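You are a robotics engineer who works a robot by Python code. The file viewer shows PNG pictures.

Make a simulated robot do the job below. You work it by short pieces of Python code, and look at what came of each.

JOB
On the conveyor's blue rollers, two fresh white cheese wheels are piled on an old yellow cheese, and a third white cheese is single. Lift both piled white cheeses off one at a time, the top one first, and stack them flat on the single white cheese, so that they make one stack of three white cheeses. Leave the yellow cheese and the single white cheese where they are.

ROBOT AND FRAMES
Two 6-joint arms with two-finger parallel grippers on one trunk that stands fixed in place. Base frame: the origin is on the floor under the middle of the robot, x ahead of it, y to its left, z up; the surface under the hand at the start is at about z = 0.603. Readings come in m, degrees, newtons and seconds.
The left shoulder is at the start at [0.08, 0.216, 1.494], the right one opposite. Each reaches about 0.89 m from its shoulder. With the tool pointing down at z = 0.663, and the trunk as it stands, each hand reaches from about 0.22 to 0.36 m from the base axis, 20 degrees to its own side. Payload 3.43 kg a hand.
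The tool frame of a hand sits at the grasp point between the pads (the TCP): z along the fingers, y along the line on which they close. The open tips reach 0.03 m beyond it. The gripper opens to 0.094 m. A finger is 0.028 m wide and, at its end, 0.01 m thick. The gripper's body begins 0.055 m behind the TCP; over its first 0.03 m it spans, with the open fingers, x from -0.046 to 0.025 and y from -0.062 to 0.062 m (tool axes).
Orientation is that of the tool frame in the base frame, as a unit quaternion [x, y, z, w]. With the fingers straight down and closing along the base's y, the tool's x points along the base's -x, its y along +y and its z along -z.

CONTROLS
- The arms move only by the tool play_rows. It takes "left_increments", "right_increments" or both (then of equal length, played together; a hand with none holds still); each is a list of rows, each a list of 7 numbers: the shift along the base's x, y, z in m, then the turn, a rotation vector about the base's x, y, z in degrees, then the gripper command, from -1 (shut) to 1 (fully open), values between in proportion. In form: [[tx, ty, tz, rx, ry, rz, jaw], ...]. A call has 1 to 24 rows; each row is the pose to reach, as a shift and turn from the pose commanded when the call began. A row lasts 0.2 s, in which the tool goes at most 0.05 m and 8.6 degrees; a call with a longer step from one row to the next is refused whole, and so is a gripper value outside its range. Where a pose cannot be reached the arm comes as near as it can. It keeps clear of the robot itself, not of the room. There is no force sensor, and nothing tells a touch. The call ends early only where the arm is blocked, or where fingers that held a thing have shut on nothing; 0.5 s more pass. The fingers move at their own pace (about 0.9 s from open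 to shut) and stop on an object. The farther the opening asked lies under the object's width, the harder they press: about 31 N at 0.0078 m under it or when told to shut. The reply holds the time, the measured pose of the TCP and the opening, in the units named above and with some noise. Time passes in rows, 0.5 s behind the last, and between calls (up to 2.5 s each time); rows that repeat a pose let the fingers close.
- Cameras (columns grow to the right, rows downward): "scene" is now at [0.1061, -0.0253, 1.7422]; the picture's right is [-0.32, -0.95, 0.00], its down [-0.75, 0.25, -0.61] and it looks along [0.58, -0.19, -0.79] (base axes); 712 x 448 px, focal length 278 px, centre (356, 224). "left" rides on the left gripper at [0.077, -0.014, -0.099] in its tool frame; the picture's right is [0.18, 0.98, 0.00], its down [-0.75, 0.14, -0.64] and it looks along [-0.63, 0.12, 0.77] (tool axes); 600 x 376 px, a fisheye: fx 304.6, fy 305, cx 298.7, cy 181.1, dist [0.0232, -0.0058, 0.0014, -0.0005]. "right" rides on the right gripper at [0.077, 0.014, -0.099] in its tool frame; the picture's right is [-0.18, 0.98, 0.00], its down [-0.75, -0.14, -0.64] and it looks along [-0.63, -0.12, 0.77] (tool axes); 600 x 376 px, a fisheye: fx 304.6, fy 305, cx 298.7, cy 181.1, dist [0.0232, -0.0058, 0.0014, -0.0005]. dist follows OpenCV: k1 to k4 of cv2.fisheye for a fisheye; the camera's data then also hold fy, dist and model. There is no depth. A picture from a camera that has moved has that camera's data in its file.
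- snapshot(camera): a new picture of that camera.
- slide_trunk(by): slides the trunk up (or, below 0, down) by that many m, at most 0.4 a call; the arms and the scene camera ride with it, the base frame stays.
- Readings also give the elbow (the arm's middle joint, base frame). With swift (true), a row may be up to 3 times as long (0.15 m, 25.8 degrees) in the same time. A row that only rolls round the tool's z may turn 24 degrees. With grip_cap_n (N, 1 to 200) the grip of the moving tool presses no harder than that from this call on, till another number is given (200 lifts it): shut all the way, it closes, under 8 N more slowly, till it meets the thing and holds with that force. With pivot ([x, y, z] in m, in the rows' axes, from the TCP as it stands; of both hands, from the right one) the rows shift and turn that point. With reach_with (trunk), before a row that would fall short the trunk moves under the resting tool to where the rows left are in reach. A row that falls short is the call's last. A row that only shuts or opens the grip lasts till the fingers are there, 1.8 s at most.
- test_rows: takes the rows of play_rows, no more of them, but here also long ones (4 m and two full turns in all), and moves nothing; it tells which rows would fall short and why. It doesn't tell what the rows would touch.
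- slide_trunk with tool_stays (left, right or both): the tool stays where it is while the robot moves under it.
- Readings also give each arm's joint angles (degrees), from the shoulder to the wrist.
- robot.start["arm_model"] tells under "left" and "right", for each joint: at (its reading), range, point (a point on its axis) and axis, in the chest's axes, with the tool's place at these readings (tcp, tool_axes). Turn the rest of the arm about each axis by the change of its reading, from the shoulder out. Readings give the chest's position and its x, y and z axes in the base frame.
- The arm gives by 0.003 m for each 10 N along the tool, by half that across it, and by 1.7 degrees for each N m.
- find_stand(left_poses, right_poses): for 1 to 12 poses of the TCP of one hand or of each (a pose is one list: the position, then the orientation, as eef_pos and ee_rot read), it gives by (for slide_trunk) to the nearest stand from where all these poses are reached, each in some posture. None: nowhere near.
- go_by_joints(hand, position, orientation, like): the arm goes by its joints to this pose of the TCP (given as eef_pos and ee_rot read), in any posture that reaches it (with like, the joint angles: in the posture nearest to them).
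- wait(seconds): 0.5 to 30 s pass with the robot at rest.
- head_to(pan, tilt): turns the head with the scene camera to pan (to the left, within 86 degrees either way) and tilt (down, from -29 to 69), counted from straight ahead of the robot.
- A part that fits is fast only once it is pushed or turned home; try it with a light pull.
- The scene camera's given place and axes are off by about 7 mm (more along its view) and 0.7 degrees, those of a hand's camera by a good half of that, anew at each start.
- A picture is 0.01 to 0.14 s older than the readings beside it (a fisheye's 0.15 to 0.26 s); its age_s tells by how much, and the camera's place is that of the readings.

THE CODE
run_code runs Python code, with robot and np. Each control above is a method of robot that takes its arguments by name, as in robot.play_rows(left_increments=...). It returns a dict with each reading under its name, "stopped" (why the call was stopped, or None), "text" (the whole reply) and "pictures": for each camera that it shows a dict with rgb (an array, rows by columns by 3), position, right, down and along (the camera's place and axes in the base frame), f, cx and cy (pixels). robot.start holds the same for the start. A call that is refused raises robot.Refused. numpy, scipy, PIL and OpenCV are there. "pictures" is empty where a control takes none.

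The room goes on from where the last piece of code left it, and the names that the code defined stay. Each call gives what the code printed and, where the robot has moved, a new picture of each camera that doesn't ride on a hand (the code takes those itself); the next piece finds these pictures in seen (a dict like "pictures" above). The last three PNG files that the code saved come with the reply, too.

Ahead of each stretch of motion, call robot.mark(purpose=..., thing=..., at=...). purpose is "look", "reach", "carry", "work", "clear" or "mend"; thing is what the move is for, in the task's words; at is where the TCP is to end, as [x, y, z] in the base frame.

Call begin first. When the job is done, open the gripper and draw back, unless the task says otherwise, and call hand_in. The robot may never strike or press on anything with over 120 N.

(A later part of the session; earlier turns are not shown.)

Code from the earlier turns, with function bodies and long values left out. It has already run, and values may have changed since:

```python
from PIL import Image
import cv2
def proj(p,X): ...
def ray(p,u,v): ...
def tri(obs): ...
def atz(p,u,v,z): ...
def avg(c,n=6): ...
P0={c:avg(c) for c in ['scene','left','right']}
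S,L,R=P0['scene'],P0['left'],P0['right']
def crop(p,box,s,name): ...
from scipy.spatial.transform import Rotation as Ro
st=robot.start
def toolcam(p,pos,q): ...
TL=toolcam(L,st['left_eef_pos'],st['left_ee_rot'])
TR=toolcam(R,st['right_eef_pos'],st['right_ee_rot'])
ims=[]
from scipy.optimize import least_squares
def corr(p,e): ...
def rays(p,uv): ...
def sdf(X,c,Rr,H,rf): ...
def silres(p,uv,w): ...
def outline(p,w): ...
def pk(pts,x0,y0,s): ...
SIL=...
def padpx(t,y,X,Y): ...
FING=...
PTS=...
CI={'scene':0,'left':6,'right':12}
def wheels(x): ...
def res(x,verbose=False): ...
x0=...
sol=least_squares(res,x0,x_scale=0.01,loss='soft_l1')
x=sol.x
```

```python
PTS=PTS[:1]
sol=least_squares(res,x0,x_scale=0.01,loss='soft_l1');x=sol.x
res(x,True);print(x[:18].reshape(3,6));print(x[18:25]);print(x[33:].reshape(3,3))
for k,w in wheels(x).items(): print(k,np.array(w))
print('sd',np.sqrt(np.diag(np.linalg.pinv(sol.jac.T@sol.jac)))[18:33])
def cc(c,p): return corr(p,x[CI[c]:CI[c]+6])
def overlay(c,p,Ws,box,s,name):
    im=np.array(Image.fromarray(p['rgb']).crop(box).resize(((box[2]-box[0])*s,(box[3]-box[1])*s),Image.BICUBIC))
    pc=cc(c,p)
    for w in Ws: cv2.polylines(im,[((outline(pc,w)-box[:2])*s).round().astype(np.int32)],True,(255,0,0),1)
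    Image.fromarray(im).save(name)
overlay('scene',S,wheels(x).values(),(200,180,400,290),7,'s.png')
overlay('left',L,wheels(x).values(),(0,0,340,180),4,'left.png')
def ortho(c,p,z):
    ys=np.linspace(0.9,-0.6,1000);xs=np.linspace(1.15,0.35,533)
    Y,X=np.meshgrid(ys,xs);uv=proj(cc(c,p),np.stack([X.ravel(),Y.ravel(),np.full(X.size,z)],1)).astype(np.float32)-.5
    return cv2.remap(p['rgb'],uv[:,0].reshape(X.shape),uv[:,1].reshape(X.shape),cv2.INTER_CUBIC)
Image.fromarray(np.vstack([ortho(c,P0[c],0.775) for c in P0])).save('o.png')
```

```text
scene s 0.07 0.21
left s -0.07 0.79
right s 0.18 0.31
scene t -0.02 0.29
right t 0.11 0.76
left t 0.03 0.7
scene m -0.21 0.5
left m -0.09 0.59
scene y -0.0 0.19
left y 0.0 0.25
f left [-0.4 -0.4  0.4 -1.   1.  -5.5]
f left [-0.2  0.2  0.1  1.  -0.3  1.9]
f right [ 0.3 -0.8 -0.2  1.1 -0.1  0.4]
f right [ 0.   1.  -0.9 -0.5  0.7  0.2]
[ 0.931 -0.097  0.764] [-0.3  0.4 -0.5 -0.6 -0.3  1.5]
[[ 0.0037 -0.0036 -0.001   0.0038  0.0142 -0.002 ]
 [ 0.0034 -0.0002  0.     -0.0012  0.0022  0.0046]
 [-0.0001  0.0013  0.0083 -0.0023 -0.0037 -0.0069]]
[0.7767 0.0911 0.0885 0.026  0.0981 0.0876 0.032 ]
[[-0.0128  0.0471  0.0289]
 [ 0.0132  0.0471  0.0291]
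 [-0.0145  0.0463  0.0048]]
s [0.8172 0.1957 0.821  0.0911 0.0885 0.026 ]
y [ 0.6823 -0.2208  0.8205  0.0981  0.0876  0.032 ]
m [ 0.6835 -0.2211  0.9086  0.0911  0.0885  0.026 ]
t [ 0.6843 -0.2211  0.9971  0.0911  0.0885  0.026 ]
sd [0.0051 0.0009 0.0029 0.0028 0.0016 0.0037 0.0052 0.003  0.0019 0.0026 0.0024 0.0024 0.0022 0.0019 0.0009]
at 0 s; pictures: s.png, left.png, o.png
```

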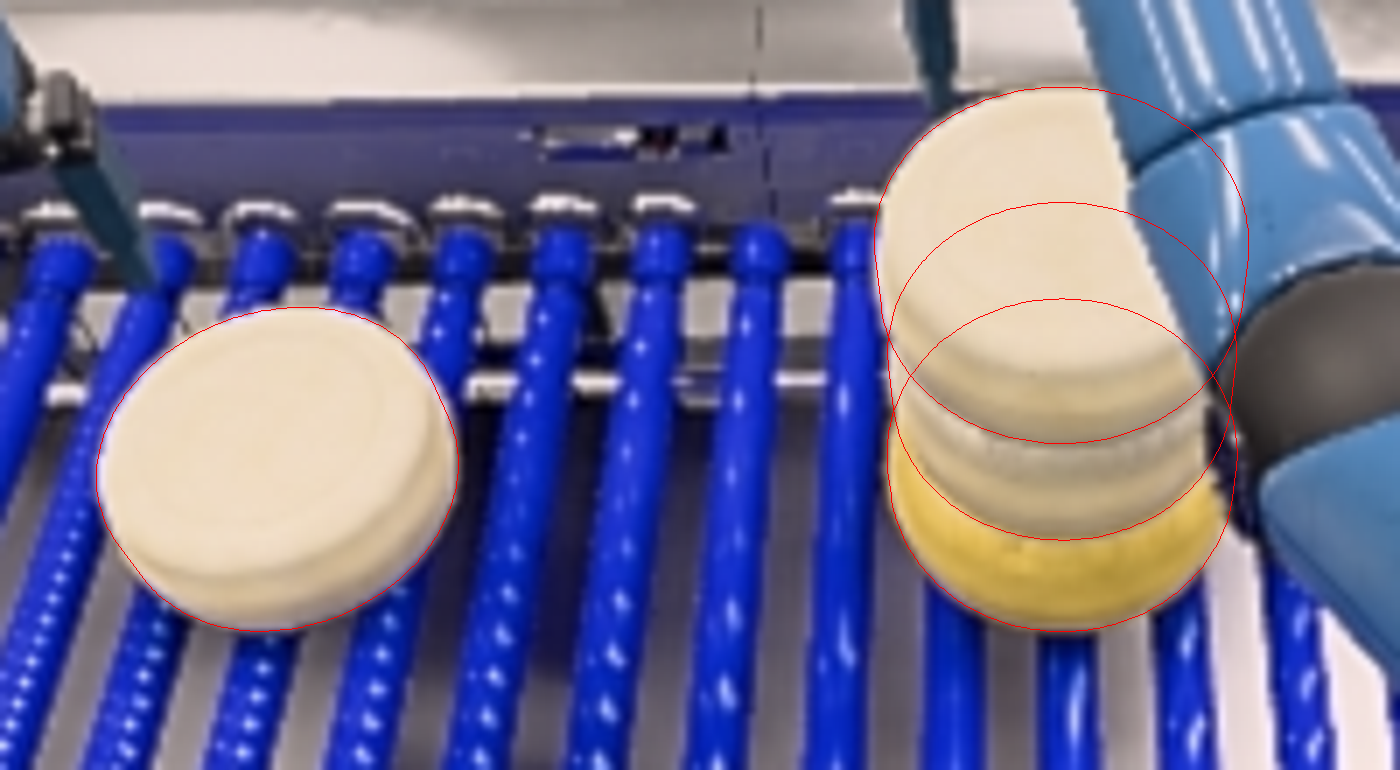

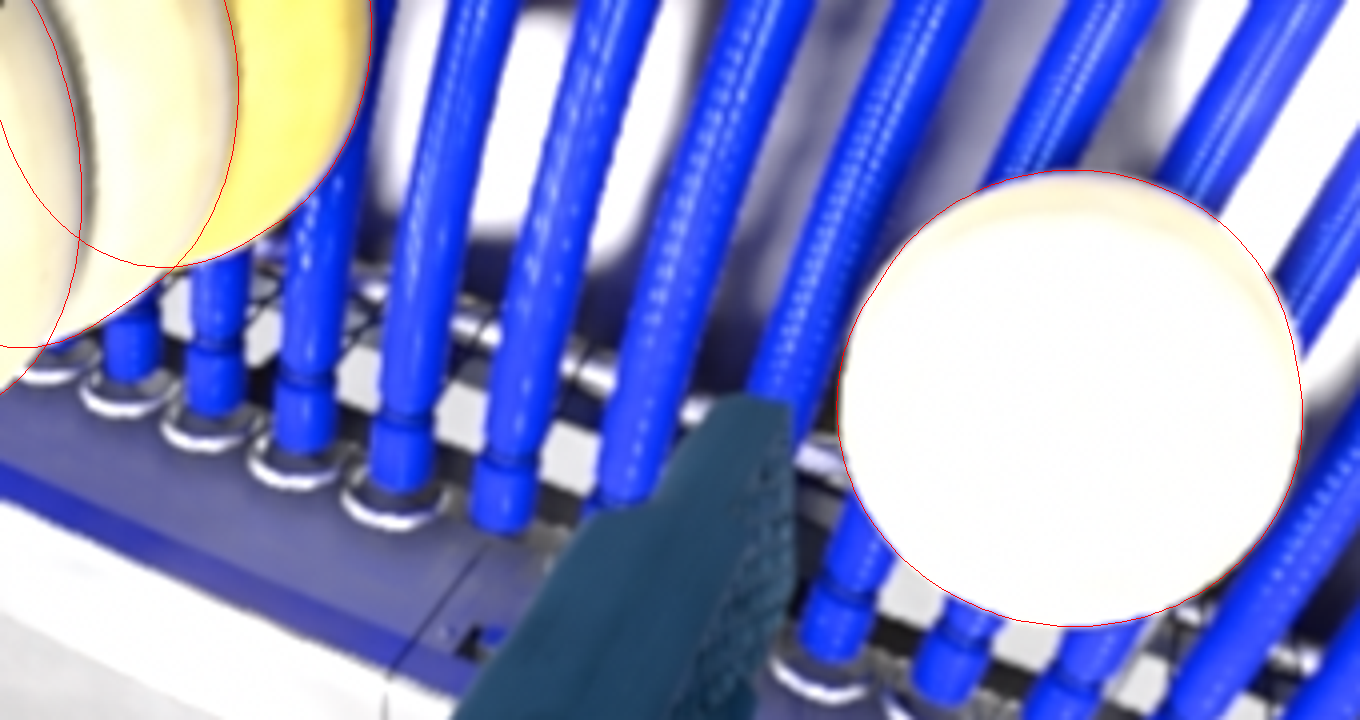

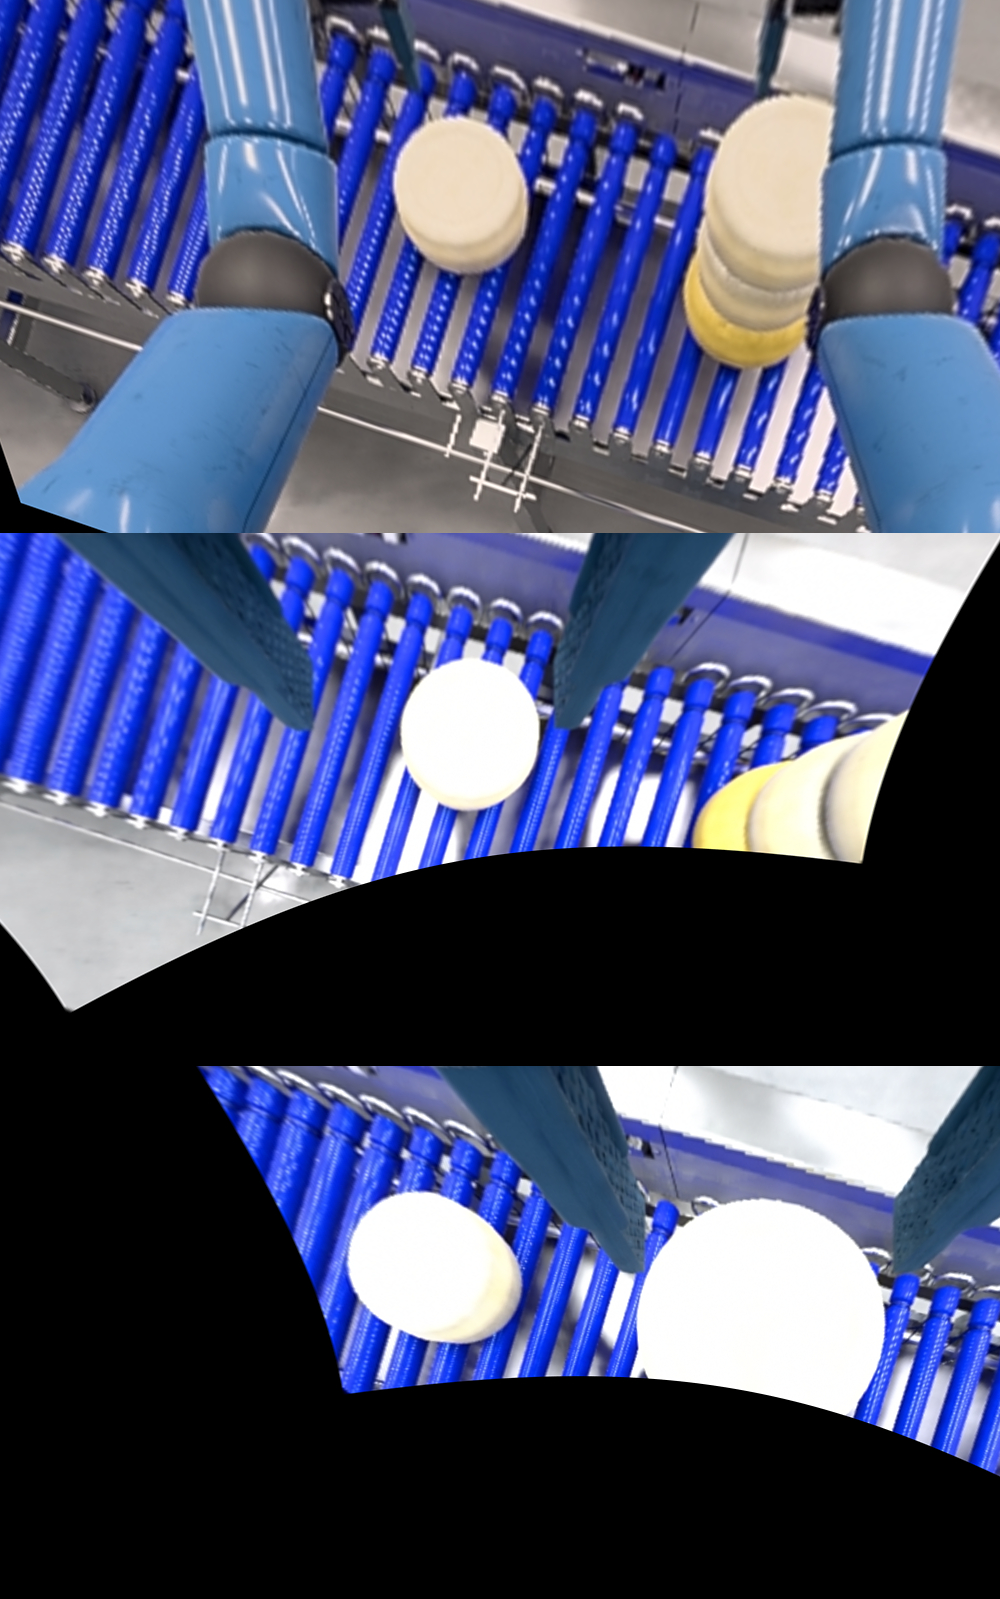

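```python
AM=st['arm_model']
def fk(h,q,zc):
    m=AM[h];Rm=np.eye(3);t=np.zeros(3);pts=[]
    for i in range(7):
        p=np.array(m['point'][i]);a=np.array(m['axis'][i],float)
        pts.append(Rm@p+t)
        if i==2: continue
        Ri=Ro.from_rotvec(a/np.linalg.norm(a)*np.radians(q[i]-m['at'][i])).as_matrix()
        t=t+Rm@(p-Ri@p);Rm=Rm@Ri
    o=np.array([0,0,zc])
    return Rm@np.array(m['tcp'])+t+o,Ro.from_matrix(Rm@np.array(m['tool_axes']).T),np.array(pts)+o
IDX=[0,1,3,4,5,6]
def ik(h,pos,rot,zc,q0):
    rg=np.array(AM[h]['range'])[IDX]
    def f(v):
        q=np.zeros(7);q[IDX]=v;p,r,_=fk(h,q,zc);return np.r_[p-pos,0.2*(r*rot.inv()).as_rotvec()]
    s=least_squares(f,np.clip(np.array(q0,float)[IDX],rg[:,0]+.01,rg[:,1]-.01),bounds=(rg[:,0],rg[:,1]),x_scale=50,gtol=1e-12)
    q=np.zeros(7);q[IDX]=s.x;return q,np.linalg.norm(s.fun)
RW=0.091
def hold(h,C,mid,half,pitch,back=0,sq=0,dz=0):
    sg=-1 if h=='left' else 1
    ph=np.radians(mid+sg*half);u=np.array([np.cos(ph),np.sin(ph),0]);up=np.array([0,0,1.]);pt=np.radians(pitch)
    z=-u*np.cos(pt)-up*np.sin(pt);xx=up*np.cos(pt)-u*np.sin(pt)
    rot=Ro.from_matrix(np.stack([xx,np.cross(z,xx),z],1))
    la=np.radians(mid+sg*90);lat=np.array([np.cos(la),np.sin(la),0])
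    con=np.array(C)+u*(np.sqrt(RW**2-.047**2)+back)+up*dz-lat*sq   # upper tip corners meet the wheel here
    return con-0.03*z-0.012*xx,rot
Q0={'left':[0,50,0,50,-80,-70,-80],'right':[0,50,0,50,-80,-70,-80]}
for h in Q0:
    best=[]
    for a in(-80,80):
        for b in (-80,80):
            q,e=ik(h,*hold(h,[.684,-.221,.997],172,70,10),1.15,[0,50,0,50,a,-70,b]);best.append((e+(q[5]>0),list(q)))
    Q0[h]=min(best)[1];print(h,np.round(Q0[h]))
for half in (68,70,72):
 for zc in (1.10,1.15):
  print('half',half,'zc',zc)
  for nm,C,mid in [('t',[.684,-.221,.997],174),('m',[.684,-.221,.909],174),('d2',[.817,.196,.998],184)]:
    for h in Q0:
        q,e=ik(h,*hold(h,C,mid,half,10,sq=0 if nm=='d2' else -.03),zc,Q0[h]);print('  ',nm,h,q.round(0),round(e,4),fk(h,q,zc)[2][3].round(3))
```

```text
left [-14.  40.   0.  80.  68. -74. 126.]
right [ 31.  38.   0.  85.  83. -98. 122.]
half 68 zc 1.1
   t left [-12.  41.   0.  89.  64. -76. 136.] 0.0 [0.339 0.162 0.851]
   t right [  34.   43.    0.   84.   86. -101.  126.] 0.0 [ 0.308 -0.371  0.863]
   m left [-12.  34.   0.  84.  67. -71. 124.] 0.0 [0.31  0.168 0.822]
   m right [  34.   37.    0.   78.   84. -100.  115.] 0.0 [ 0.285 -0.356  0.834]
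   d2 left [ 23.  63.   0.  44.  80. -90. 107.] 0.0 [0.392 0.351 0.97 ]
   d2 right [-10.  62.   0.  46.  70. -67. 114.] 0.0 [ 0.412 -0.156  0.964]
half 68 zc 1.15
   t left [-12.  37.   0.  86.  66. -73. 129.] 0.0 [0.321 0.166 0.882]
   t right [  34.   40.    0.   81.   85. -100.  120.] 0.0 [ 0.294 -0.362  0.894]
   m left [-12.  32.   0.  79.  70. -68. 117.] 0.0 [0.297 0.171 0.862]
   m right [ 34.  35.   0.  73.  82. -99. 107.] 0.0 [ 0.276 -0.349  0.874]
   d2 left [ 23.  61.   0.  39.  80. -89. 100.] 0.0 [0.388 0.349 1.009]
   d2 right [-10.  60.   0.  41.  73. -65. 107.] 0.0 [ 0.407 -0.157  1.002]
half 70 zc 1.1
   t left [-11.  42.   0.  86.  66. -77. 134.] 0.0 [0.346 0.163 0.857]
   t right [  34.   45.    0.   81.   87. -102.  125.] 0.0 [ 0.313 -0.374  0.87 ]
   m left [-11.  36.   0.  81.  69. -73. 122.] 0.0 [0.317 0.169 0.828]
   m right [  34.   39.    0.   75.   84. -101.  113.] 0.0 [ 0.292 -0.36   0.842]
   d2 left [ 23.  67.   0.  36.  80. -92. 103.] 0.0 [0.399 0.354 0.992]
   d2 right [-10.  65.   0.  39.  73. -68. 110.] 0.0 [ 0.419 -0.157  0.982]
half 70 zc 1.15
   t left [-11.  38.   0.  84.  68. -75. 127.] 0.0 [0.328 0.167 0.889]
   t right [  34.   41.    0.   78.   85. -102.  118.] 0.0 [ 0.3   -0.365  0.902]
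   m left [-11.  33.   0.  76.  71. -70. 115.] 0.0 [0.306 0.171 0.868]
   m right [  34.   37.    0.   70.   83. -101.  105.] 0.0 [ 0.284 -0.354  0.882]
   d2 left [ 23.  66.   0.  29.  80. -90.  95.] 0.0 [0.397 0.353 1.037]
   d2 right [-10.  64.   0.  33.  76. -66. 103.] 0.0 [ 0.416 -0.158  1.024]
half 72 zc 1.1
   t left [-11.  44.   0.  84.  68. -79. 131.] 0.0 [0.352 0.164 0.864]
   t right [  34.   47.    0.   78.   87. -104.  123.] 0.0 [ 0.319 -0.377  0.878]
   m left [-11.  37.   0.  78.  71. -74. 120.] 0.0 [0.325 0.169 0.835]
   m right [  34.   41.    0.   72.   84. -103.  111.] 0.0 [ 0.299 -0.364  0.85 ]
   d2 left [ 23.  73.   0.  24.  80. -93.  96.] 0.0 [0.407 0.358 1.027]
   d2 right [ -9.  69.   0.  31.  75. -69. 105.] 0.0 [ 0.427 -0.158  1.007]
half 72 zc 1.15
   t left [-11.  40.   0.  81.  69. -76. 125.] 0.0 [0.336 0.167 0.896]
   t right [  34.   43.    0.   75.   86. -103.  116.] 0.0 [ 0.307 -0.369  0.91 ]
   m left [-11.  35.   0.  73.  73. -72. 113.] 0.0 [0.314 0.171 0.875]
   m right [  34.   39.    0.   66.   83. -102.  103.] 0.0 [ 0.292 -0.359  0.891]
   d2 left [ 23.  74.   0.  12.  80. -90.  86.] 0.0026 [0.408 0.358 1.085]
   d2 right [ -9.  70.   0.  20.  79. -67.  95.] 0.0 [ 0.428 -0.158  1.062]
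at 0 s; pictures: none, as the robot has not moved
```

```python
HS=('left','right')
def pose(r,h): return np.array(r[h+'_eef_pos']),Ro.from_quat(r[h+'_ee_rot'])
def read(n=6):
    rs=[robot.snapshot(camera='scene') for i in range(n)]
    return rs
r=robot.snapshot(camera='scene');print(r.keys())
CT=np.array([.684,-.221,.997]);PITCH=10;HALF=70
CMD={h:pose(st,h) for h in HS}
def rowsfor(h,ps,base=None):
    p0,r0=(base or CMD)[h]
    return [[*map(float,p-p0),*map(float,np.degrees((r*r0.inv()).as_rotvec())),1.0] for p,r in ps]
def ease(n,a=0.3):
    t=np.linspace(0,1,1001);v=np.minimum(1,np.minimum(t,1-t)/a);v=.5-.5*np.cos(np.pi*v);s=np.cumsum(v);s/=s[-1]
    return np.interp(np.arange(1,n+1)/n,t,s)
HP=np.array([[a,b,c] for a in(-.014,.014) for b in(-.057,-.047,.047,.057) for c in(.03,0,-.05)]+[[a,b,c] for a in(-.05,.03,.1) for b in(-.065,0,.065) for c in(-.055,-.12)])
path={}
for h in HS:
    p1,r1=hold(h,CT+[0,0,.075],172,HALF,20,back=.055)
    p0,r0=CMD[h];dv=(r1*r0.inv()).as_rotvec();print(h,p1,np.degrees(np.linalg.norm(dv)))
    q=np.array(st[h+'_joint angles']);ps=[]
    for s in ease(20,.2):
        p=p0+(p1-p0)*np.array([s,s,s**1.5]);rr=Ro.from_rotvec(dv*s)*r0;ps.append((p,rr))
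        q,e=ik(h,p,rr,1.4935,q)
        print(round(s,2),p.round(3),q.round(0),round(e,4),'clear',sdf(p+rr.apply(HP),CT,.091,.0885,.026).min().round(3))
    path[h]=ps
print(robot.test_rows(left_increments=rowsfor('left',path['left']),right_increments=rowsfor('right',path['right']))['text'])
```

```text
dict_keys(['stopped', 'text', 'taken', 'pictures'])
left [ 0.6496 -0.0594  1.071 ] 117.85190454707087
0.0 [0.682 0.215 1.17 ] [   0.   49.    0.   65.    0. -114.    0.] 0.0 clear 0.312
0.02 [0.681 0.21  1.169] [  -0.   49.    0.   64.    2. -114.    3.] 0.0 clear 0.307
0.07 [0.68  0.198 1.168] [  -0.   50.    0.   61.    5. -114.    8.] 0.0 clear 0.294
0.13 [0.678 0.181 1.165] [  -0.   51.    0.   58.    9. -115.   15.] 0.0 clear 0.278
0.19 [0.676 0.164 1.162] [  -1.   52.    0.   55.   14. -114.   22.] 0.0 clear 0.262
0.25 [0.674 0.147 1.157] [  -1.   53.    0.   52.   19. -113.   29.] 0.0 clear 0.246
0.31 [0.672 0.13  1.152] [  -1.   53.    0.   50.   24. -112.   36.] 0.0 clear 0.23
0.38 [0.67  0.113 1.147] [  -1.   52.    0.   49.   29. -110.   43.] 0.0 clear 0.215
0.44 [0.668 0.095 1.141] [  -1.   51.    0.   48.   34. -108.   49.] 0.0 clear 0.201
0.5 [0.666 0.078 1.135] [  -1.   50.    0.   47.   39. -105.   55.] 0.0 clear 0.186
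0.56 [0.664 0.061 1.128] [  -2.   49.    0.   47.   43. -102.   61.] 0.0 clear 0.172
0.63 [0.662 0.044 1.121] [ -2.  47.   0.  48.  48. -99.  66.] 0.0 clear 0.158
0.69 [0.66  0.026 1.113] [ -3.  44.   0.  49.  52. -95.  72.] 0.0 clear 0.145
0.75 [0.658 0.009 1.106] [ -4.  42.   0.  50.  56. -90.  77.] 0.0 clear 0.13
0.81 [ 0.656 -0.008  1.097] [ -5.  39.   0.  51.  59. -86.  81.] 0.0 clear 0.115
0.88 [ 0.654 -0.025  1.089] [ -6.  37.   0.  52.  63. -80.  85.] 0.0 clear 0.098
0.93 [ 0.652 -0.041  1.08 ] [ -7.  35.   0.  52.  67. -75.  89.] 0.0 clear 0.082
0.98 [ 0.65  -0.053  1.074] [ -9.  33.   0.  53.  69. -71.  91.] 0.0 clear 0.071
1.0 [ 0.65  -0.059  1.071] [ -9.  32.   0.  53.  70. -69.  92.] 0.0 clear 0.065
1.0 [ 0.65  -0.059  1.071] [ -9.  32.   0.  53.  71. -68.  92.] 0.0 clear 0.064
right [ 0.6064 -0.3669  1.071 ] 130.0914948342314
0.0 [ 0.683 -0.216  1.163] [   0.   48.    0.   64.    0. -113.    0.] 0.0 clear 0.091
0.02 [ 0.681 -0.219  1.163] [   1.   49.    0.   63.    2. -113.    2.] 0.0 clear 0.09
0.07 [ 0.678 -0.226  1.161] [   3.   49.    0.   62.    5. -114.    6.] 0.0 clear 0.085
0.13 [ 0.673 -0.235  1.159] [   5.   50.    0.   60.   10. -115.   12.] 0.0 clear 0.078
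0.19 [ 0.668 -0.244  1.155] [   7.   50.    0.   58.   15. -115.   17.] 0.0005 clear 0.072
0.25 [ 0.664 -0.253  1.151] [  10.   50.    0.   57.   20. -115.   23.] 0.0007 clear 0.066
0.31 [ 0.659 -0.263  1.147] [  12.   50.    0.   55.   25. -115.   28.] 0.0 clear 0.062
0.38 [ 0.654 -0.272  1.142] [  15.   49.    0.   54.   30. -114.   34.] 0.0 clear 0.059
0.44 [ 0.649 -0.282  1.136] [  17.   48.    0.   52.   34. -113.   39.] 0.0 clear 0.056
0.5 [ 0.645 -0.291  1.13 ] [  20.   47.    0.   51.   39. -112.   44.] 0.0 clear 0.055
0.56 [ 0.64  -0.301  1.124] [  22.   46.    0.   50.   43. -111.   49.] 0.0 clear 0.054
0.63 [ 0.635 -0.31   1.117] [  24.   45.    0.   50.   48. -109.   54.] 0.0 clear 0.055
0.69 [ 0.63 -0.32  1.11] [  27.   43.    0.   49.   52. -108.   58.] 0.0 clear 0.055
0.75 [ 0.625 -0.329  1.103] [  29.   42.    0.   49.   56. -106.   63.] 0.0 clear 0.051
0.81 [ 0.621 -0.339  1.096] [  31.   40.    0.   49.   59. -103.   68.] 0.0 clear 0.05
0.88 [ 0.616 -0.348  1.088] [  33.   38.    0.   49.   63. -101.   72.] 0.0 clear 0.051
0.93 [ 0.611 -0.357  1.08 ] [ 35.  36.   0.  50.  66. -99.  77.] 0.0 clear 0.056
0.98 [ 0.608 -0.363  1.074] [ 36.  34.   0.  50.  68. -97.  80.] 0.0 clear 0.061
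1.0 [ 0.607 -0.366  1.071] [ 36.  33.   0.  51.  69. -96.  81.] 0.0 clear 0.064
1.0 [ 0.606 -0.367  1.071] [ 36.  33.   0.  51.  69. -96.  81.] 0.0 clear 0.064
every row is in reach
at 0 s; pictures: scene
```

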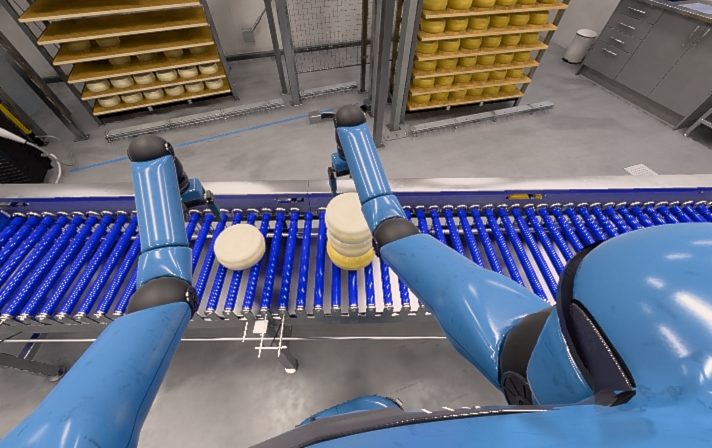

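```python
path={}
for h in HS:
    p1,r1=hold(h,CT+[0,0,.065],172,HALF,18,back=.055)
    p0,r0=CMD[h];dv=(r1*r0.inv()).as_rotvec()
    q=np.array(st[h+'_joint angles']);ps=[];Qs=[];cl=[]
    for s in ease(22,.2):
        p=p0+(p1-p0)*np.array([s,s,s**1.6]);rr=Ro.from_rotvec([0,-np.radians(5)*np.sin(np.pi*s),0])*Ro.from_rotvec(dv*s)*r0;ps.append((p,rr))
        q,e=ik(h,p,rr,1.4935,q);Qs.append(q);cl.append(sdf(p+rr.apply(HP),CT,.091,.0885,.026).min())
    path[h]=ps;print(np.min(Qs,0).round(0),np.max(Qs,0).round(0),min(cl))
def play(path,**k):
    global last
    a={h+'_increments':rowsfor(h,path[h]) for h in path}
    t=robot.test_rows(**a)['text']
    if 'every row is in reach' not in t: print('NOT PLAYED',t);return None
    last=robot.play_rows(**a,**k)
    for h in path: CMD[h]=path[h][-1]
    report(last);return last
def report(r):
    print(r['text']);print('stopped',r['stopped'])
    for h in HS:
        p,rr=pose(r,h);print(h,'dev base mm',((p-CMD[h][0])*1000).round(1),'tool mm',(CMD[h][1].inv().apply(p-CMD[h][0])*1000).round(1),'rot tool',np.degrees((CMD[h][1].inv()*rr).as_rotvec()).round(2))
robot.mark(purpose='reach',thing='top white cheese of the pile',at=path['right'][-1][0].round(4).tolist())
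r=play(path)
```

```text
[  -9.   33.    0.   48.    0. -114.    0.] [  0.  50.   0.  65.  74. -67.  87.] 0.06043917230221846
[   0.   35.    0.   45.    0. -114.    0.] [ 37.  49.   0.  64.  71. -95.  77.] 0.046226115253759956
time_s: 4.8
left_eef_pos: [0.6494, -0.0606, 1.0621]
left_ee_rot: [0.63, -0.508, 0.457, 0.37]
left_opening: 0.094
left_joint angles: [-9.2, 32.5, 0.0, 49.1, 74.0, -67.2, 88.3]
left_elbow: [0.303, 0.1803, 1.2065]
right_eef_pos: [0.6073, -0.367, 1.0596]
right_ee_rot: [0.693, 0.418, 0.503, -0.304]
right_opening: 0.094
right_joint angles: [36.7, 34.7, 0.0, 44.9, 70.5, -95.1, 77.3]
right_elbow: [0.2713, -0.3543, 1.2147]
left joints allow a turn about the tool's z of: [260.0, -80.0]
right joints allow a turn about the tool's z of: [90.0, -250.0]
trunk travel left (down, up): [-0.825, 0.015]
chest position: [0.0002, 0.0003, 1.4932]
chest axes: [[1.0, 0.0, -0.0004], [0.0, 1.0, 0.0], [0.0004, 0.0, 1.0]]
head pan, tilt: [-18.5, 52.5]
stopped None
left dev base mm [-0.3 -1.2  2.2] tool mm [2.5 0.5 0.3] rot tool [ 0.12  0.   -0.15]
right dev base mm [ 0.8 -0.2 -0.3] tool mm [-0.2  0.8  0.3] rot tool [ 0.23 -0.02 -0.03]
at 5 s; pictures: scene
```

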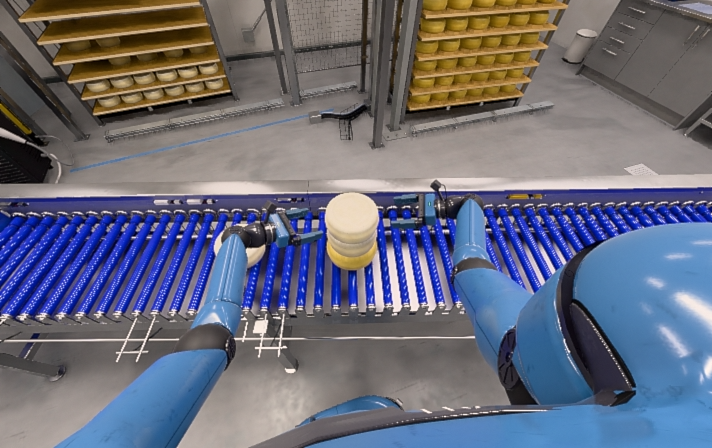

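```python
P1={c:avg(c) for c in ['scene','left','right']};r1_=last
robot.mark(purpose='reach',thing='top white cheese of the pile',at=CMD['right'][0].round(4).tolist())
last=robot.slide_trunk(by=-0.33,tool_stays='both');report(last);r2_=last
P2={c:avg(c) for c in ['scene','left','right']}
for c in HS: crop(P2[c],(0,0,600,376),2,c+'.png')
crop(P2['scene'],(100,40,500,260),4,'s.png')
```

```text
time_s: 10.2
left_eef_pos: [0.6498, -0.0605, 1.0621]
left_ee_rot: [0.63, -0.508, 0.457, 0.369]
left_opening: 0.094
left_joint angles: [-9.1, 44.6, 0.0, 89.4, 62.5, -88.0, 137.8]
left_elbow: [0.3557, 0.1716, 0.9318]
right_eef_pos: [0.6058, -0.3677, 1.0591]
right_ee_rot: [0.693, 0.418, 0.503, -0.303]
right_opening: 0.094
right_joint angles: [36.7, 45.3, 0.0, 87.5, 82.2, -108.6, 130.0]
right_elbow: [0.3053, -0.3825, 0.9348]
trunk travel left (down, up): [-0.495, 0.345]
chest position: [0.0001, -0.0001, 1.1641]
chest axes: [[1.0, 0.0, -0.0005], [0.0, 1.0, 0.0002], [0.0005, -0.0002, 1.0]]
head pan, tilt: [-18.5, 52.5]
stopped None
left dev base mm [ 0.1 -1.1  2.2] tool mm [2.5 0.1 0.3] rot tool [ 0.19 -0.06 -0.1 ]
right dev base mm [-0.7 -0.9 -0.8] tool mm [-1.1 -0.2 -0.8] rot tool [ 0.15 -0.07 -0.08]
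at 10 s; pictures: scene, left.png, right.png, s.png
```

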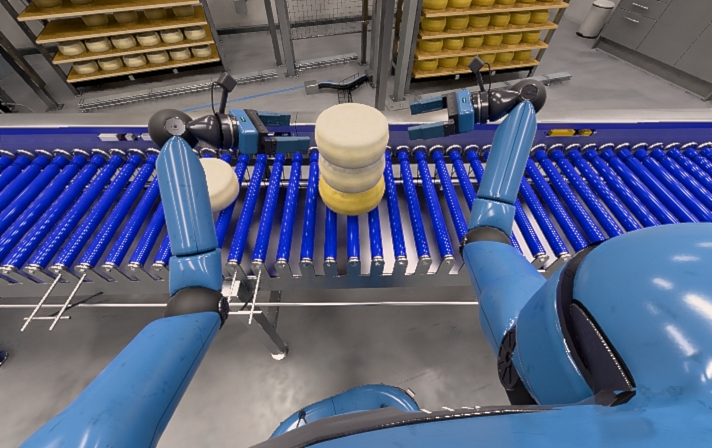

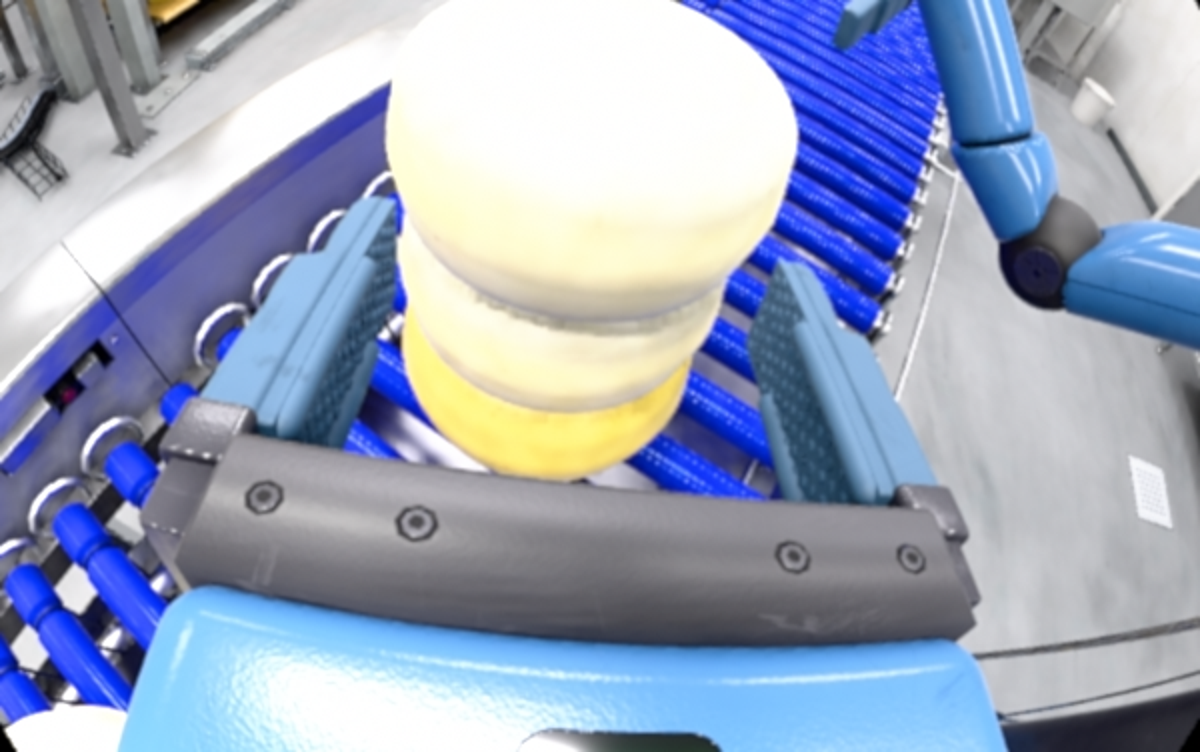

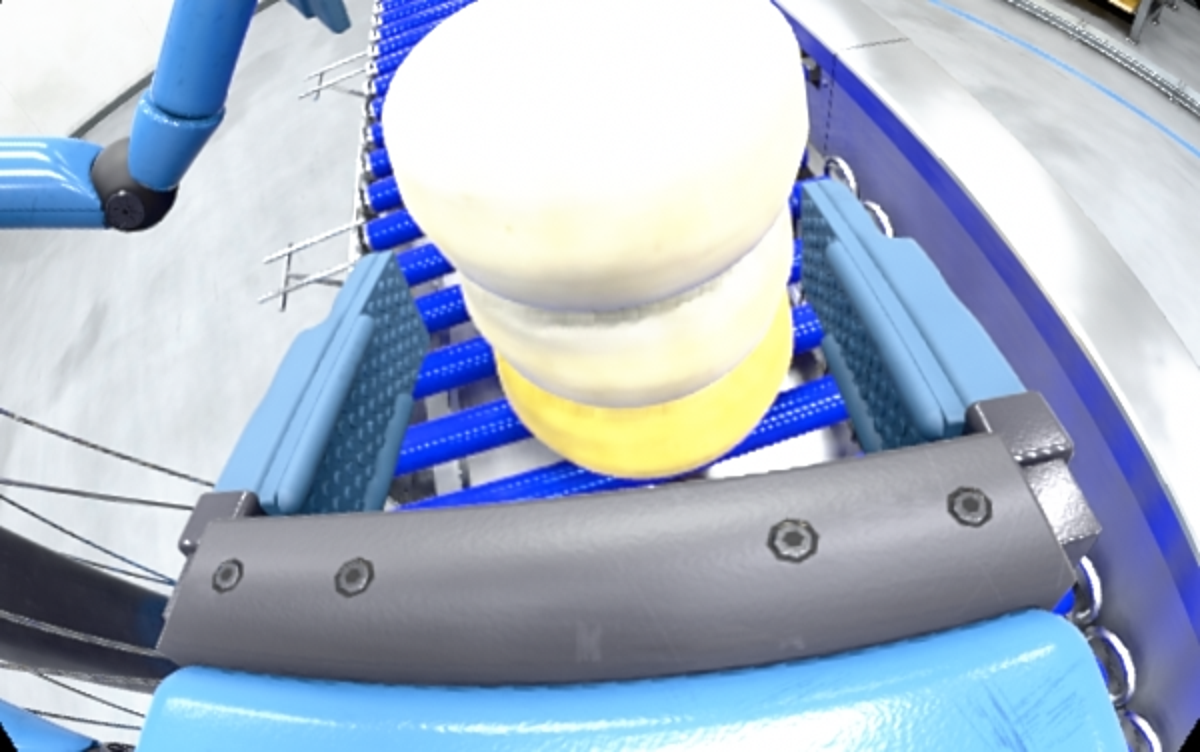

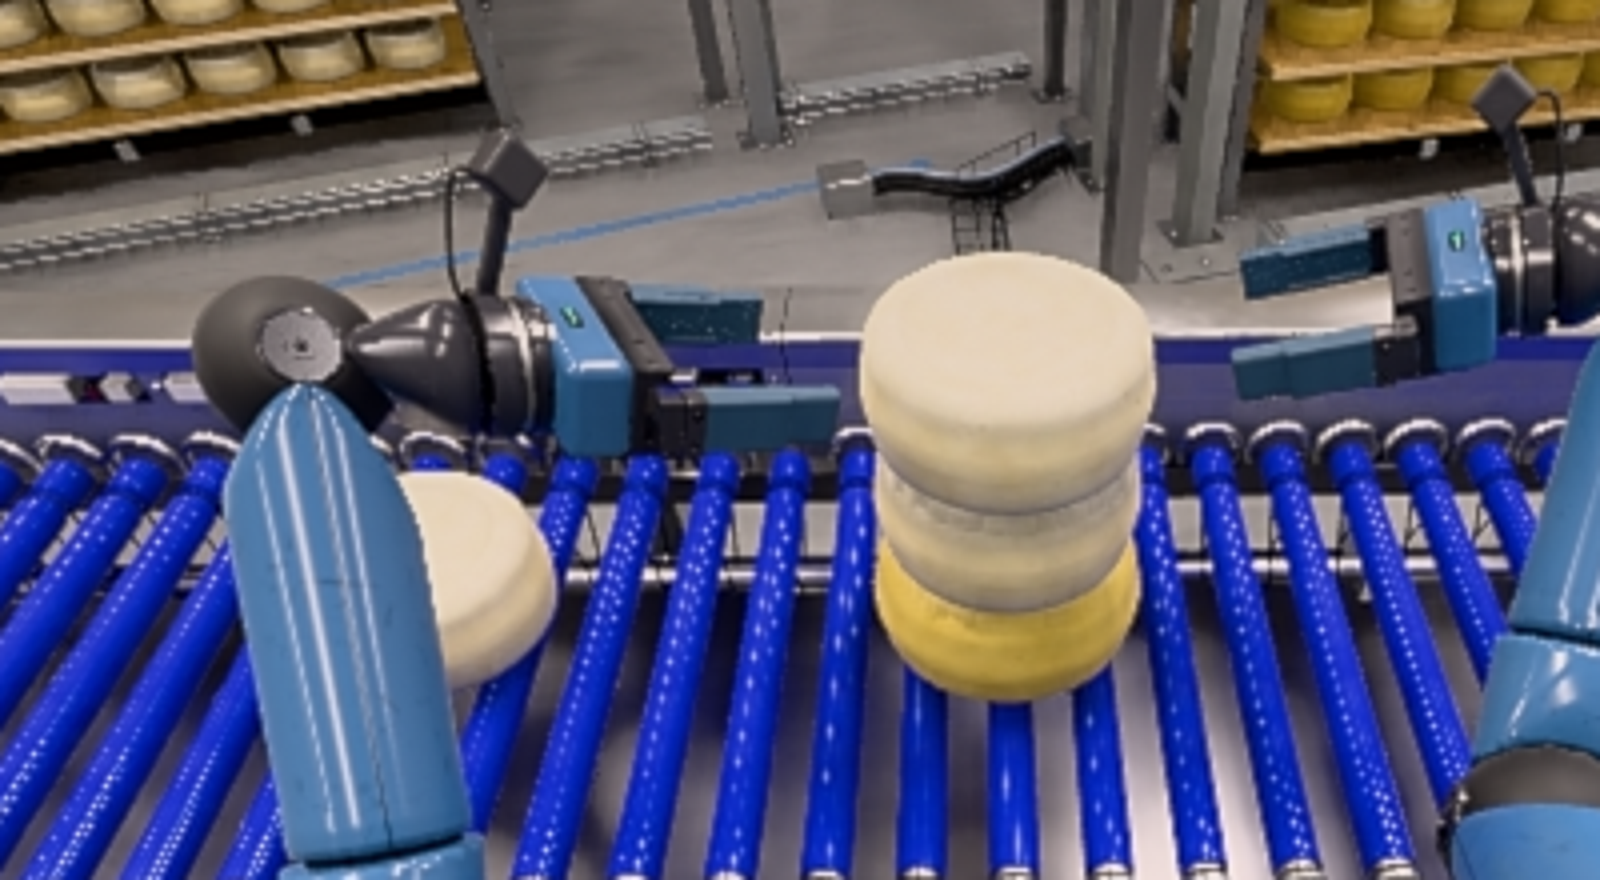

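```python
S2,L2,R2=P2['scene'],P2['left'],P2['right'];L2['sig']=R2['sig']=1.2
SIL=SIL[:10]+[
('scene',S2,'t',pk([(860,370),(868,322),(900,280),(950,257),(1005,251),(1060,257),(1110,280),(1145,322),(1156,375),(1146,430),(1110,482),(1060,509),(1010,516),(960,508),(910,480),(872,428)],100,40,4)),
('scene',S2,'m',pk([(875,490),(884,538),(915,582),(960,606),(1010,613),(1060,606),(1105,580),(1133,535),(1141,490)],100,40,4)),
('scene',S2,'y',pk([(875,590),(886,636),(920,675),(965,697),(1010,702),(1055,696),(1100,672),(1131,632),(1141,590)],100,40,4)),
('scene',S2,'s',pk([(410,474),(450,472),(500,488),(535,525),(556,580),(548,620),(515,660),(465,686)],100,40,4)),
('left',L2,'t',pk([(435,8),(402,45),(389,90),(386,140),(396,190),(425,245),(470,285),(530,312),(600,323),(660,314),(715,285),(760,243),(787,190),(798,130),(785,85),(745,40),(700,10)],0,0,2)),
('left',L2,'m',pk([(398,260),(408,305),(440,358),(490,396),(560,413),(620,404),(670,378),(705,338),(722,300)],0,0,2)),
('left',L2,'y',pk([(402,350),(412,395),(445,440),(490,468),(600,472),(645,447),(675,412),(688,378)],0,0,2)),
('right',R2,'t',pk([(460,8),(420,42),(392,80),(383,125),(394,180),(420,228),(460,272),(520,303),(590,313),(660,301),(720,273),(770,228),(797,180),(809,120),(803,60),(782,15)],0,0,2)),
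('right',R2,'m',pk([(465,305),(490,345),(540,388),(590,405),(630,408),(690,394),(740,362),(775,315),(792,260)],0,0,2)),
('right',R2,'y',pk([(499,380),(520,420),(570,462),(640,479),(700,467),(750,433),(782,385),(793,335)],0,0,2)),
]
BUL=[0.0]
def sdf(X,c,Rr,H,rf):
    dz=np.abs(X[...,2]-c[2])
    q=np.stack([np.hypot(X[...,0]-c[0],X[...,1]-c[1])+BUL[0]*np.minimum(dz/(H/2),1)**2-Rr+rf,dz-H/2+rf],-1)
    return np.linalg.norm(np.maximum(q,0),axis=-1)+np.minimum(q.max(-1),0)-rf
def outline(p,w):
    c=np.array(w[:3]);Rr,H,rf=w[3:]
    a=np.linspace(0,2*np.pi,180);b=np.linspace(-np.pi/2,np.pi/2,40)
    r=np.r_[Rr-rf+rf*np.cos(b),[Rr]*9];z=np.r_[np.sign(b)*(H/2-rf)+rf*np.sin(b),np.linspace(-1,1,9)*(H/2-rf)];r=r-BUL[0]*(z/(H/2))**2
    X=np.stack([np.outer(np.cos(a),r),np.outer(np.sin(a),r),np.outer(np.ones_like(a),z)],-1).reshape(-1,3)+c
    uv=proj(p,X).astype(np.float32);return cv2.convexHull(uv)[:,0]
def res2(v,verbose=False):
    BUL[0]=v[-1];return np.r_[res(v[:-1],verbose),v[-1]/0.01]
sol=least_squares(res2,np.r_[x,0.003],x_scale=0.01,loss='soft_l1');v=sol.x;x=v[:-1]
res2(v,True);print(x[:18].reshape(3,6));print(x[18:25],BUL)
for k,w in wheels(x).items(): print(k,np.array(w))
print('sd',np.sqrt(np.diag(np.linalg.pinv(sol.jac.T@sol.jac)))[18:33])
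def overlay(c,p,Ws,box,s,name,r=None):
    im=np.array(Image.fromarray(p['rgb']).crop(box).resize(((box[2]-box[0])*s,(box[3]-box[1])*s),Image.BICUBIC))
    pc=cc(c,p)
    for w in Ws: cv2.polylines(im,[((outline(pc,w)-box[:2])*s).round().astype(np.int32)],True,(255,0,0),1)
    if r:
        for h in HS:
            pp,rr=pose(r,h)
            for uv in proj(pc,pp+rr.apply([[a,b,.03] for a in(-.013,.013) for b in(-.047,.047)])): cv2.circle(im,tuple(((uv-box[:2])*s).round().astype(int).tolist()),3,(0,255,0),-1)
    Image.fromarray(im).save(name)
overlay('scene',S2,wheels(x).values(),(180,70,460,230),5,'s.png',last)
for c in HS: overlay(c,P2[c],[wheels(x)[k] for k in 'tmy'],(130,0,500,260),3,c+'.png',last)
```

```text
scene s -0.03 0.15
left s -0.17 0.32
right s -0.05 0.19
scene t -0.04 0.19
right t -0.05 0.48
left t 0.26 0.38
scene m -0.11 0.4
left m 0.11 0.23
scene y 0.0 0.2
left y -0.09 0.18
scene t -0.06 0.23
scene m -0.12 0.31
scene y 0.05 0.3
scene s -0.28 0.18
left t 0.31 0.75
left m -0.35 0.5
left y -0.04 0.61
right t 0.49 0.66
right m -0.07 0.46
right y 0.13 0.3
f left [-0.2 -0.4  0.2 -0.6  1.2 -5.6]
f left [-0.9 -1.1 -0.9 -0.  -0.5  0.5]
f right [ 0.4  0.5 -0.3  2.5 -0.2  1.6]
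f right [-0.3  1.4 -1.4 -0.1  1.   0.2]
[ 0.927 -0.095  0.768] [-0.3  0.4 -0.4 -0.9 -0.2  1.8]
[[ 0.0006 -0.0014 -0.0035  0.0043  0.016   0.0012]
 [ 0.0039 -0.001  -0.0027 -0.0064  0.0006  0.0108]
 [-0.0008  0.0011  0.0065  0.0019 -0.0006 -0.0014]]
[0.7815 0.0966 0.0868 0.0615 0.1027 0.088  0.0616] [np.float64(-0.03038802340923714)]
s [0.8152 0.1967 0.8249 0.0966 0.0868 0.0615]
y [ 0.6794 -0.2193  0.8255  0.1027  0.088   0.0616]
m [ 0.6798 -0.2192  0.9129  0.0966  0.0868  0.0615]
t [ 0.6797 -0.2196  0.9997  0.0966  0.0868  0.0615]
sd [0.0017 0.0018 0.0012 0.0059 0.0017 0.0022 0.006  0.0014 0.001  0.0007 0.0009 0.0007 0.0007 0.0006 0.0004]
at 10 s; pictures: s.png, left.png, right.png
```

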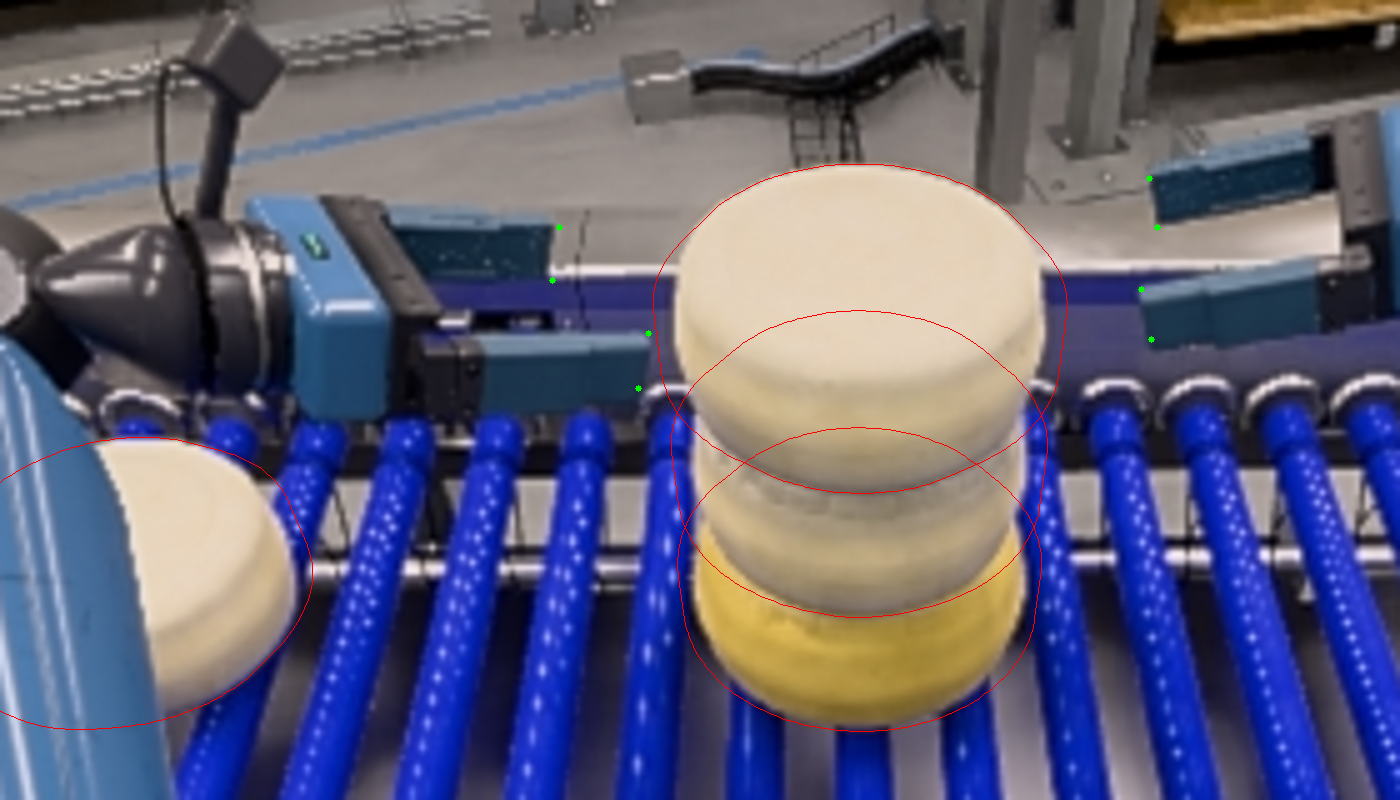

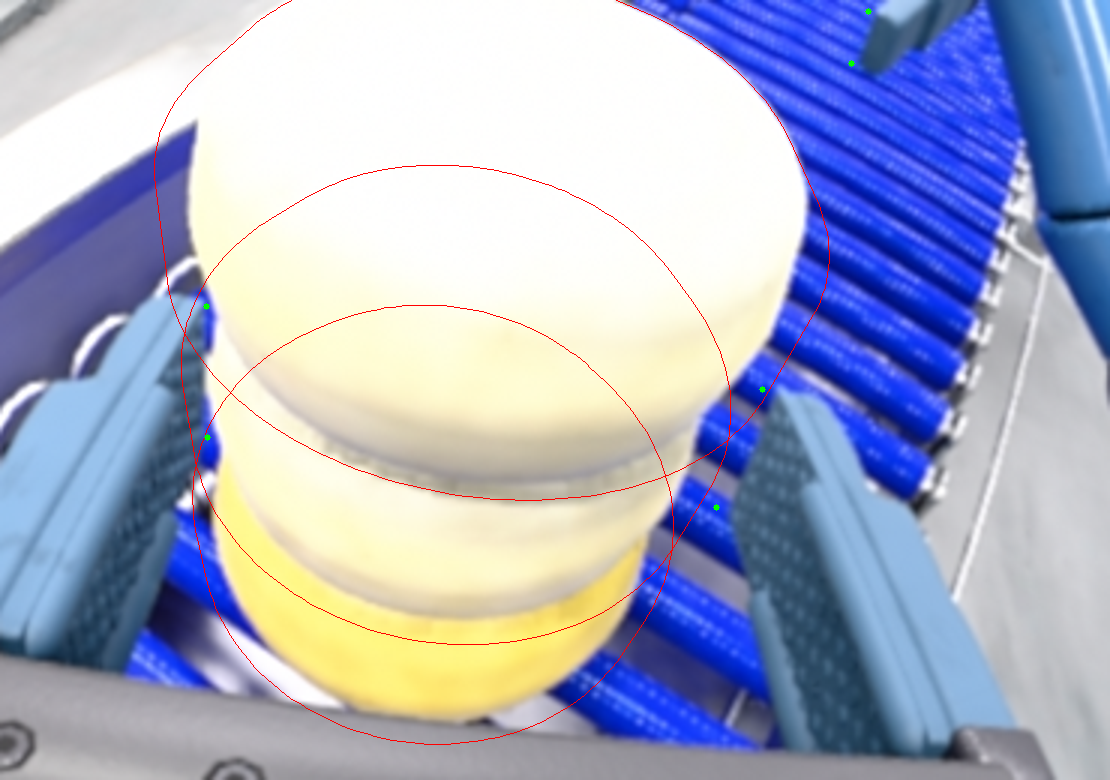

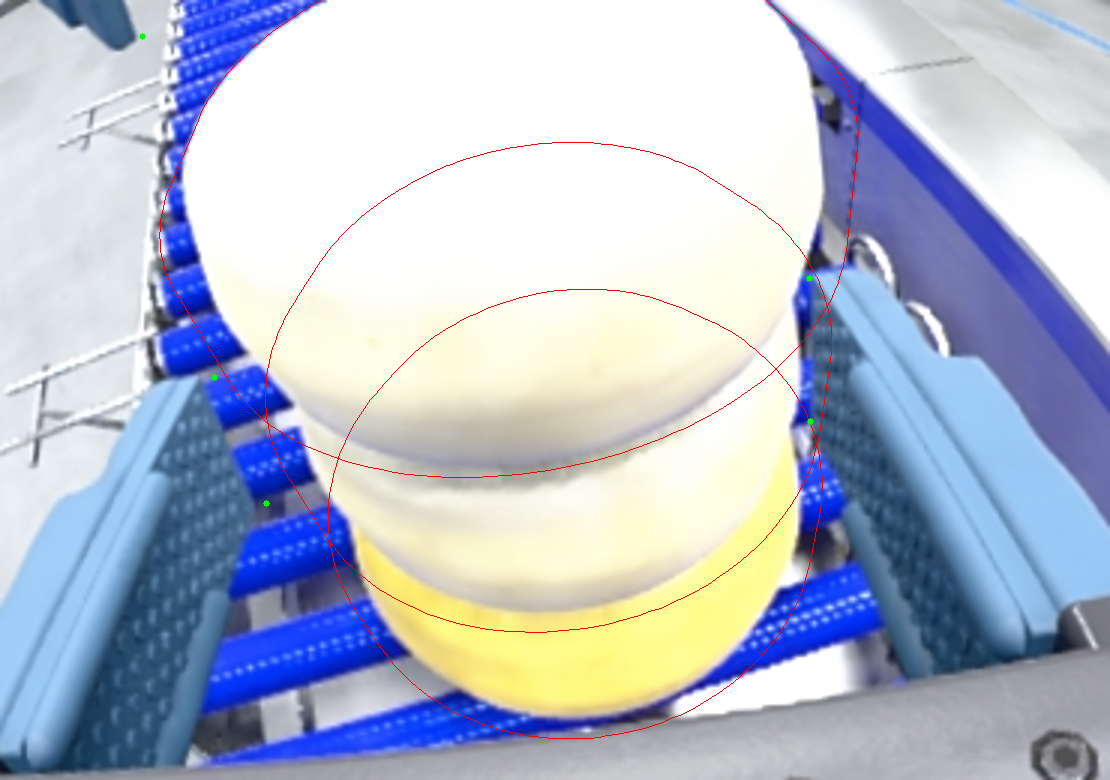

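```python
v[19]=.092;v[21]=.025;v[22]=.098;v[24]=.028;v[-1]=.004
lo=np.full(len(v),-np.inf);hi=-lo;lo[-1]=0;hi[21]=hi[24]=.042
sol=least_squares(res2,v,x_scale=0.01,loss='soft_l1',bounds=(lo,hi));v=sol.x;x=v[:-1]
res2(v);print(sol.cost);print(x[:18].reshape(3,6));print(x[18:25],BUL);print(x[33:].reshape(3,3))
for k,w in wheels(x).items(): print(k,np.array(w))
overlay('scene',S2,wheels(x).values(),(180,70,460,230),5,'s.png',last)
for c in HS: overlay(c,P2[c],[wheels(x)[k] for k in 'tmy'],(130,0,500,260),3,c+'.png',last)
```

```text
53.74454073047859
[[-0.0014  0.0001 -0.0047  0.006   0.0182  0.0038]
 [ 0.0043 -0.0012 -0.003  -0.009  -0.0005  0.0108]
 [-0.0007  0.0007  0.0062  0.0014 -0.0026  0.0019]]
[0.7811 0.0931 0.0868 0.0089 0.0997 0.0884 0.016 ] [np.float64(0.011214838530476836)]
[[-0.0118  0.0474  0.0288]
 [ 0.0144  0.0475  0.0288]
 [-0.0122  0.0462  0.0031]]
s [0.8168 0.1967 0.8245 0.0931 0.0868 0.0089]
y [ 0.6792 -0.219   0.8253  0.0997  0.0884  0.016 ]
m [ 0.6797 -0.219   0.9129  0.0931  0.0868  0.0089]
t [ 0.6796 -0.2197  0.9997  0.0931  0.0868  0.0089]
at 10 s; pictures: s.png, left.png, right.png
```

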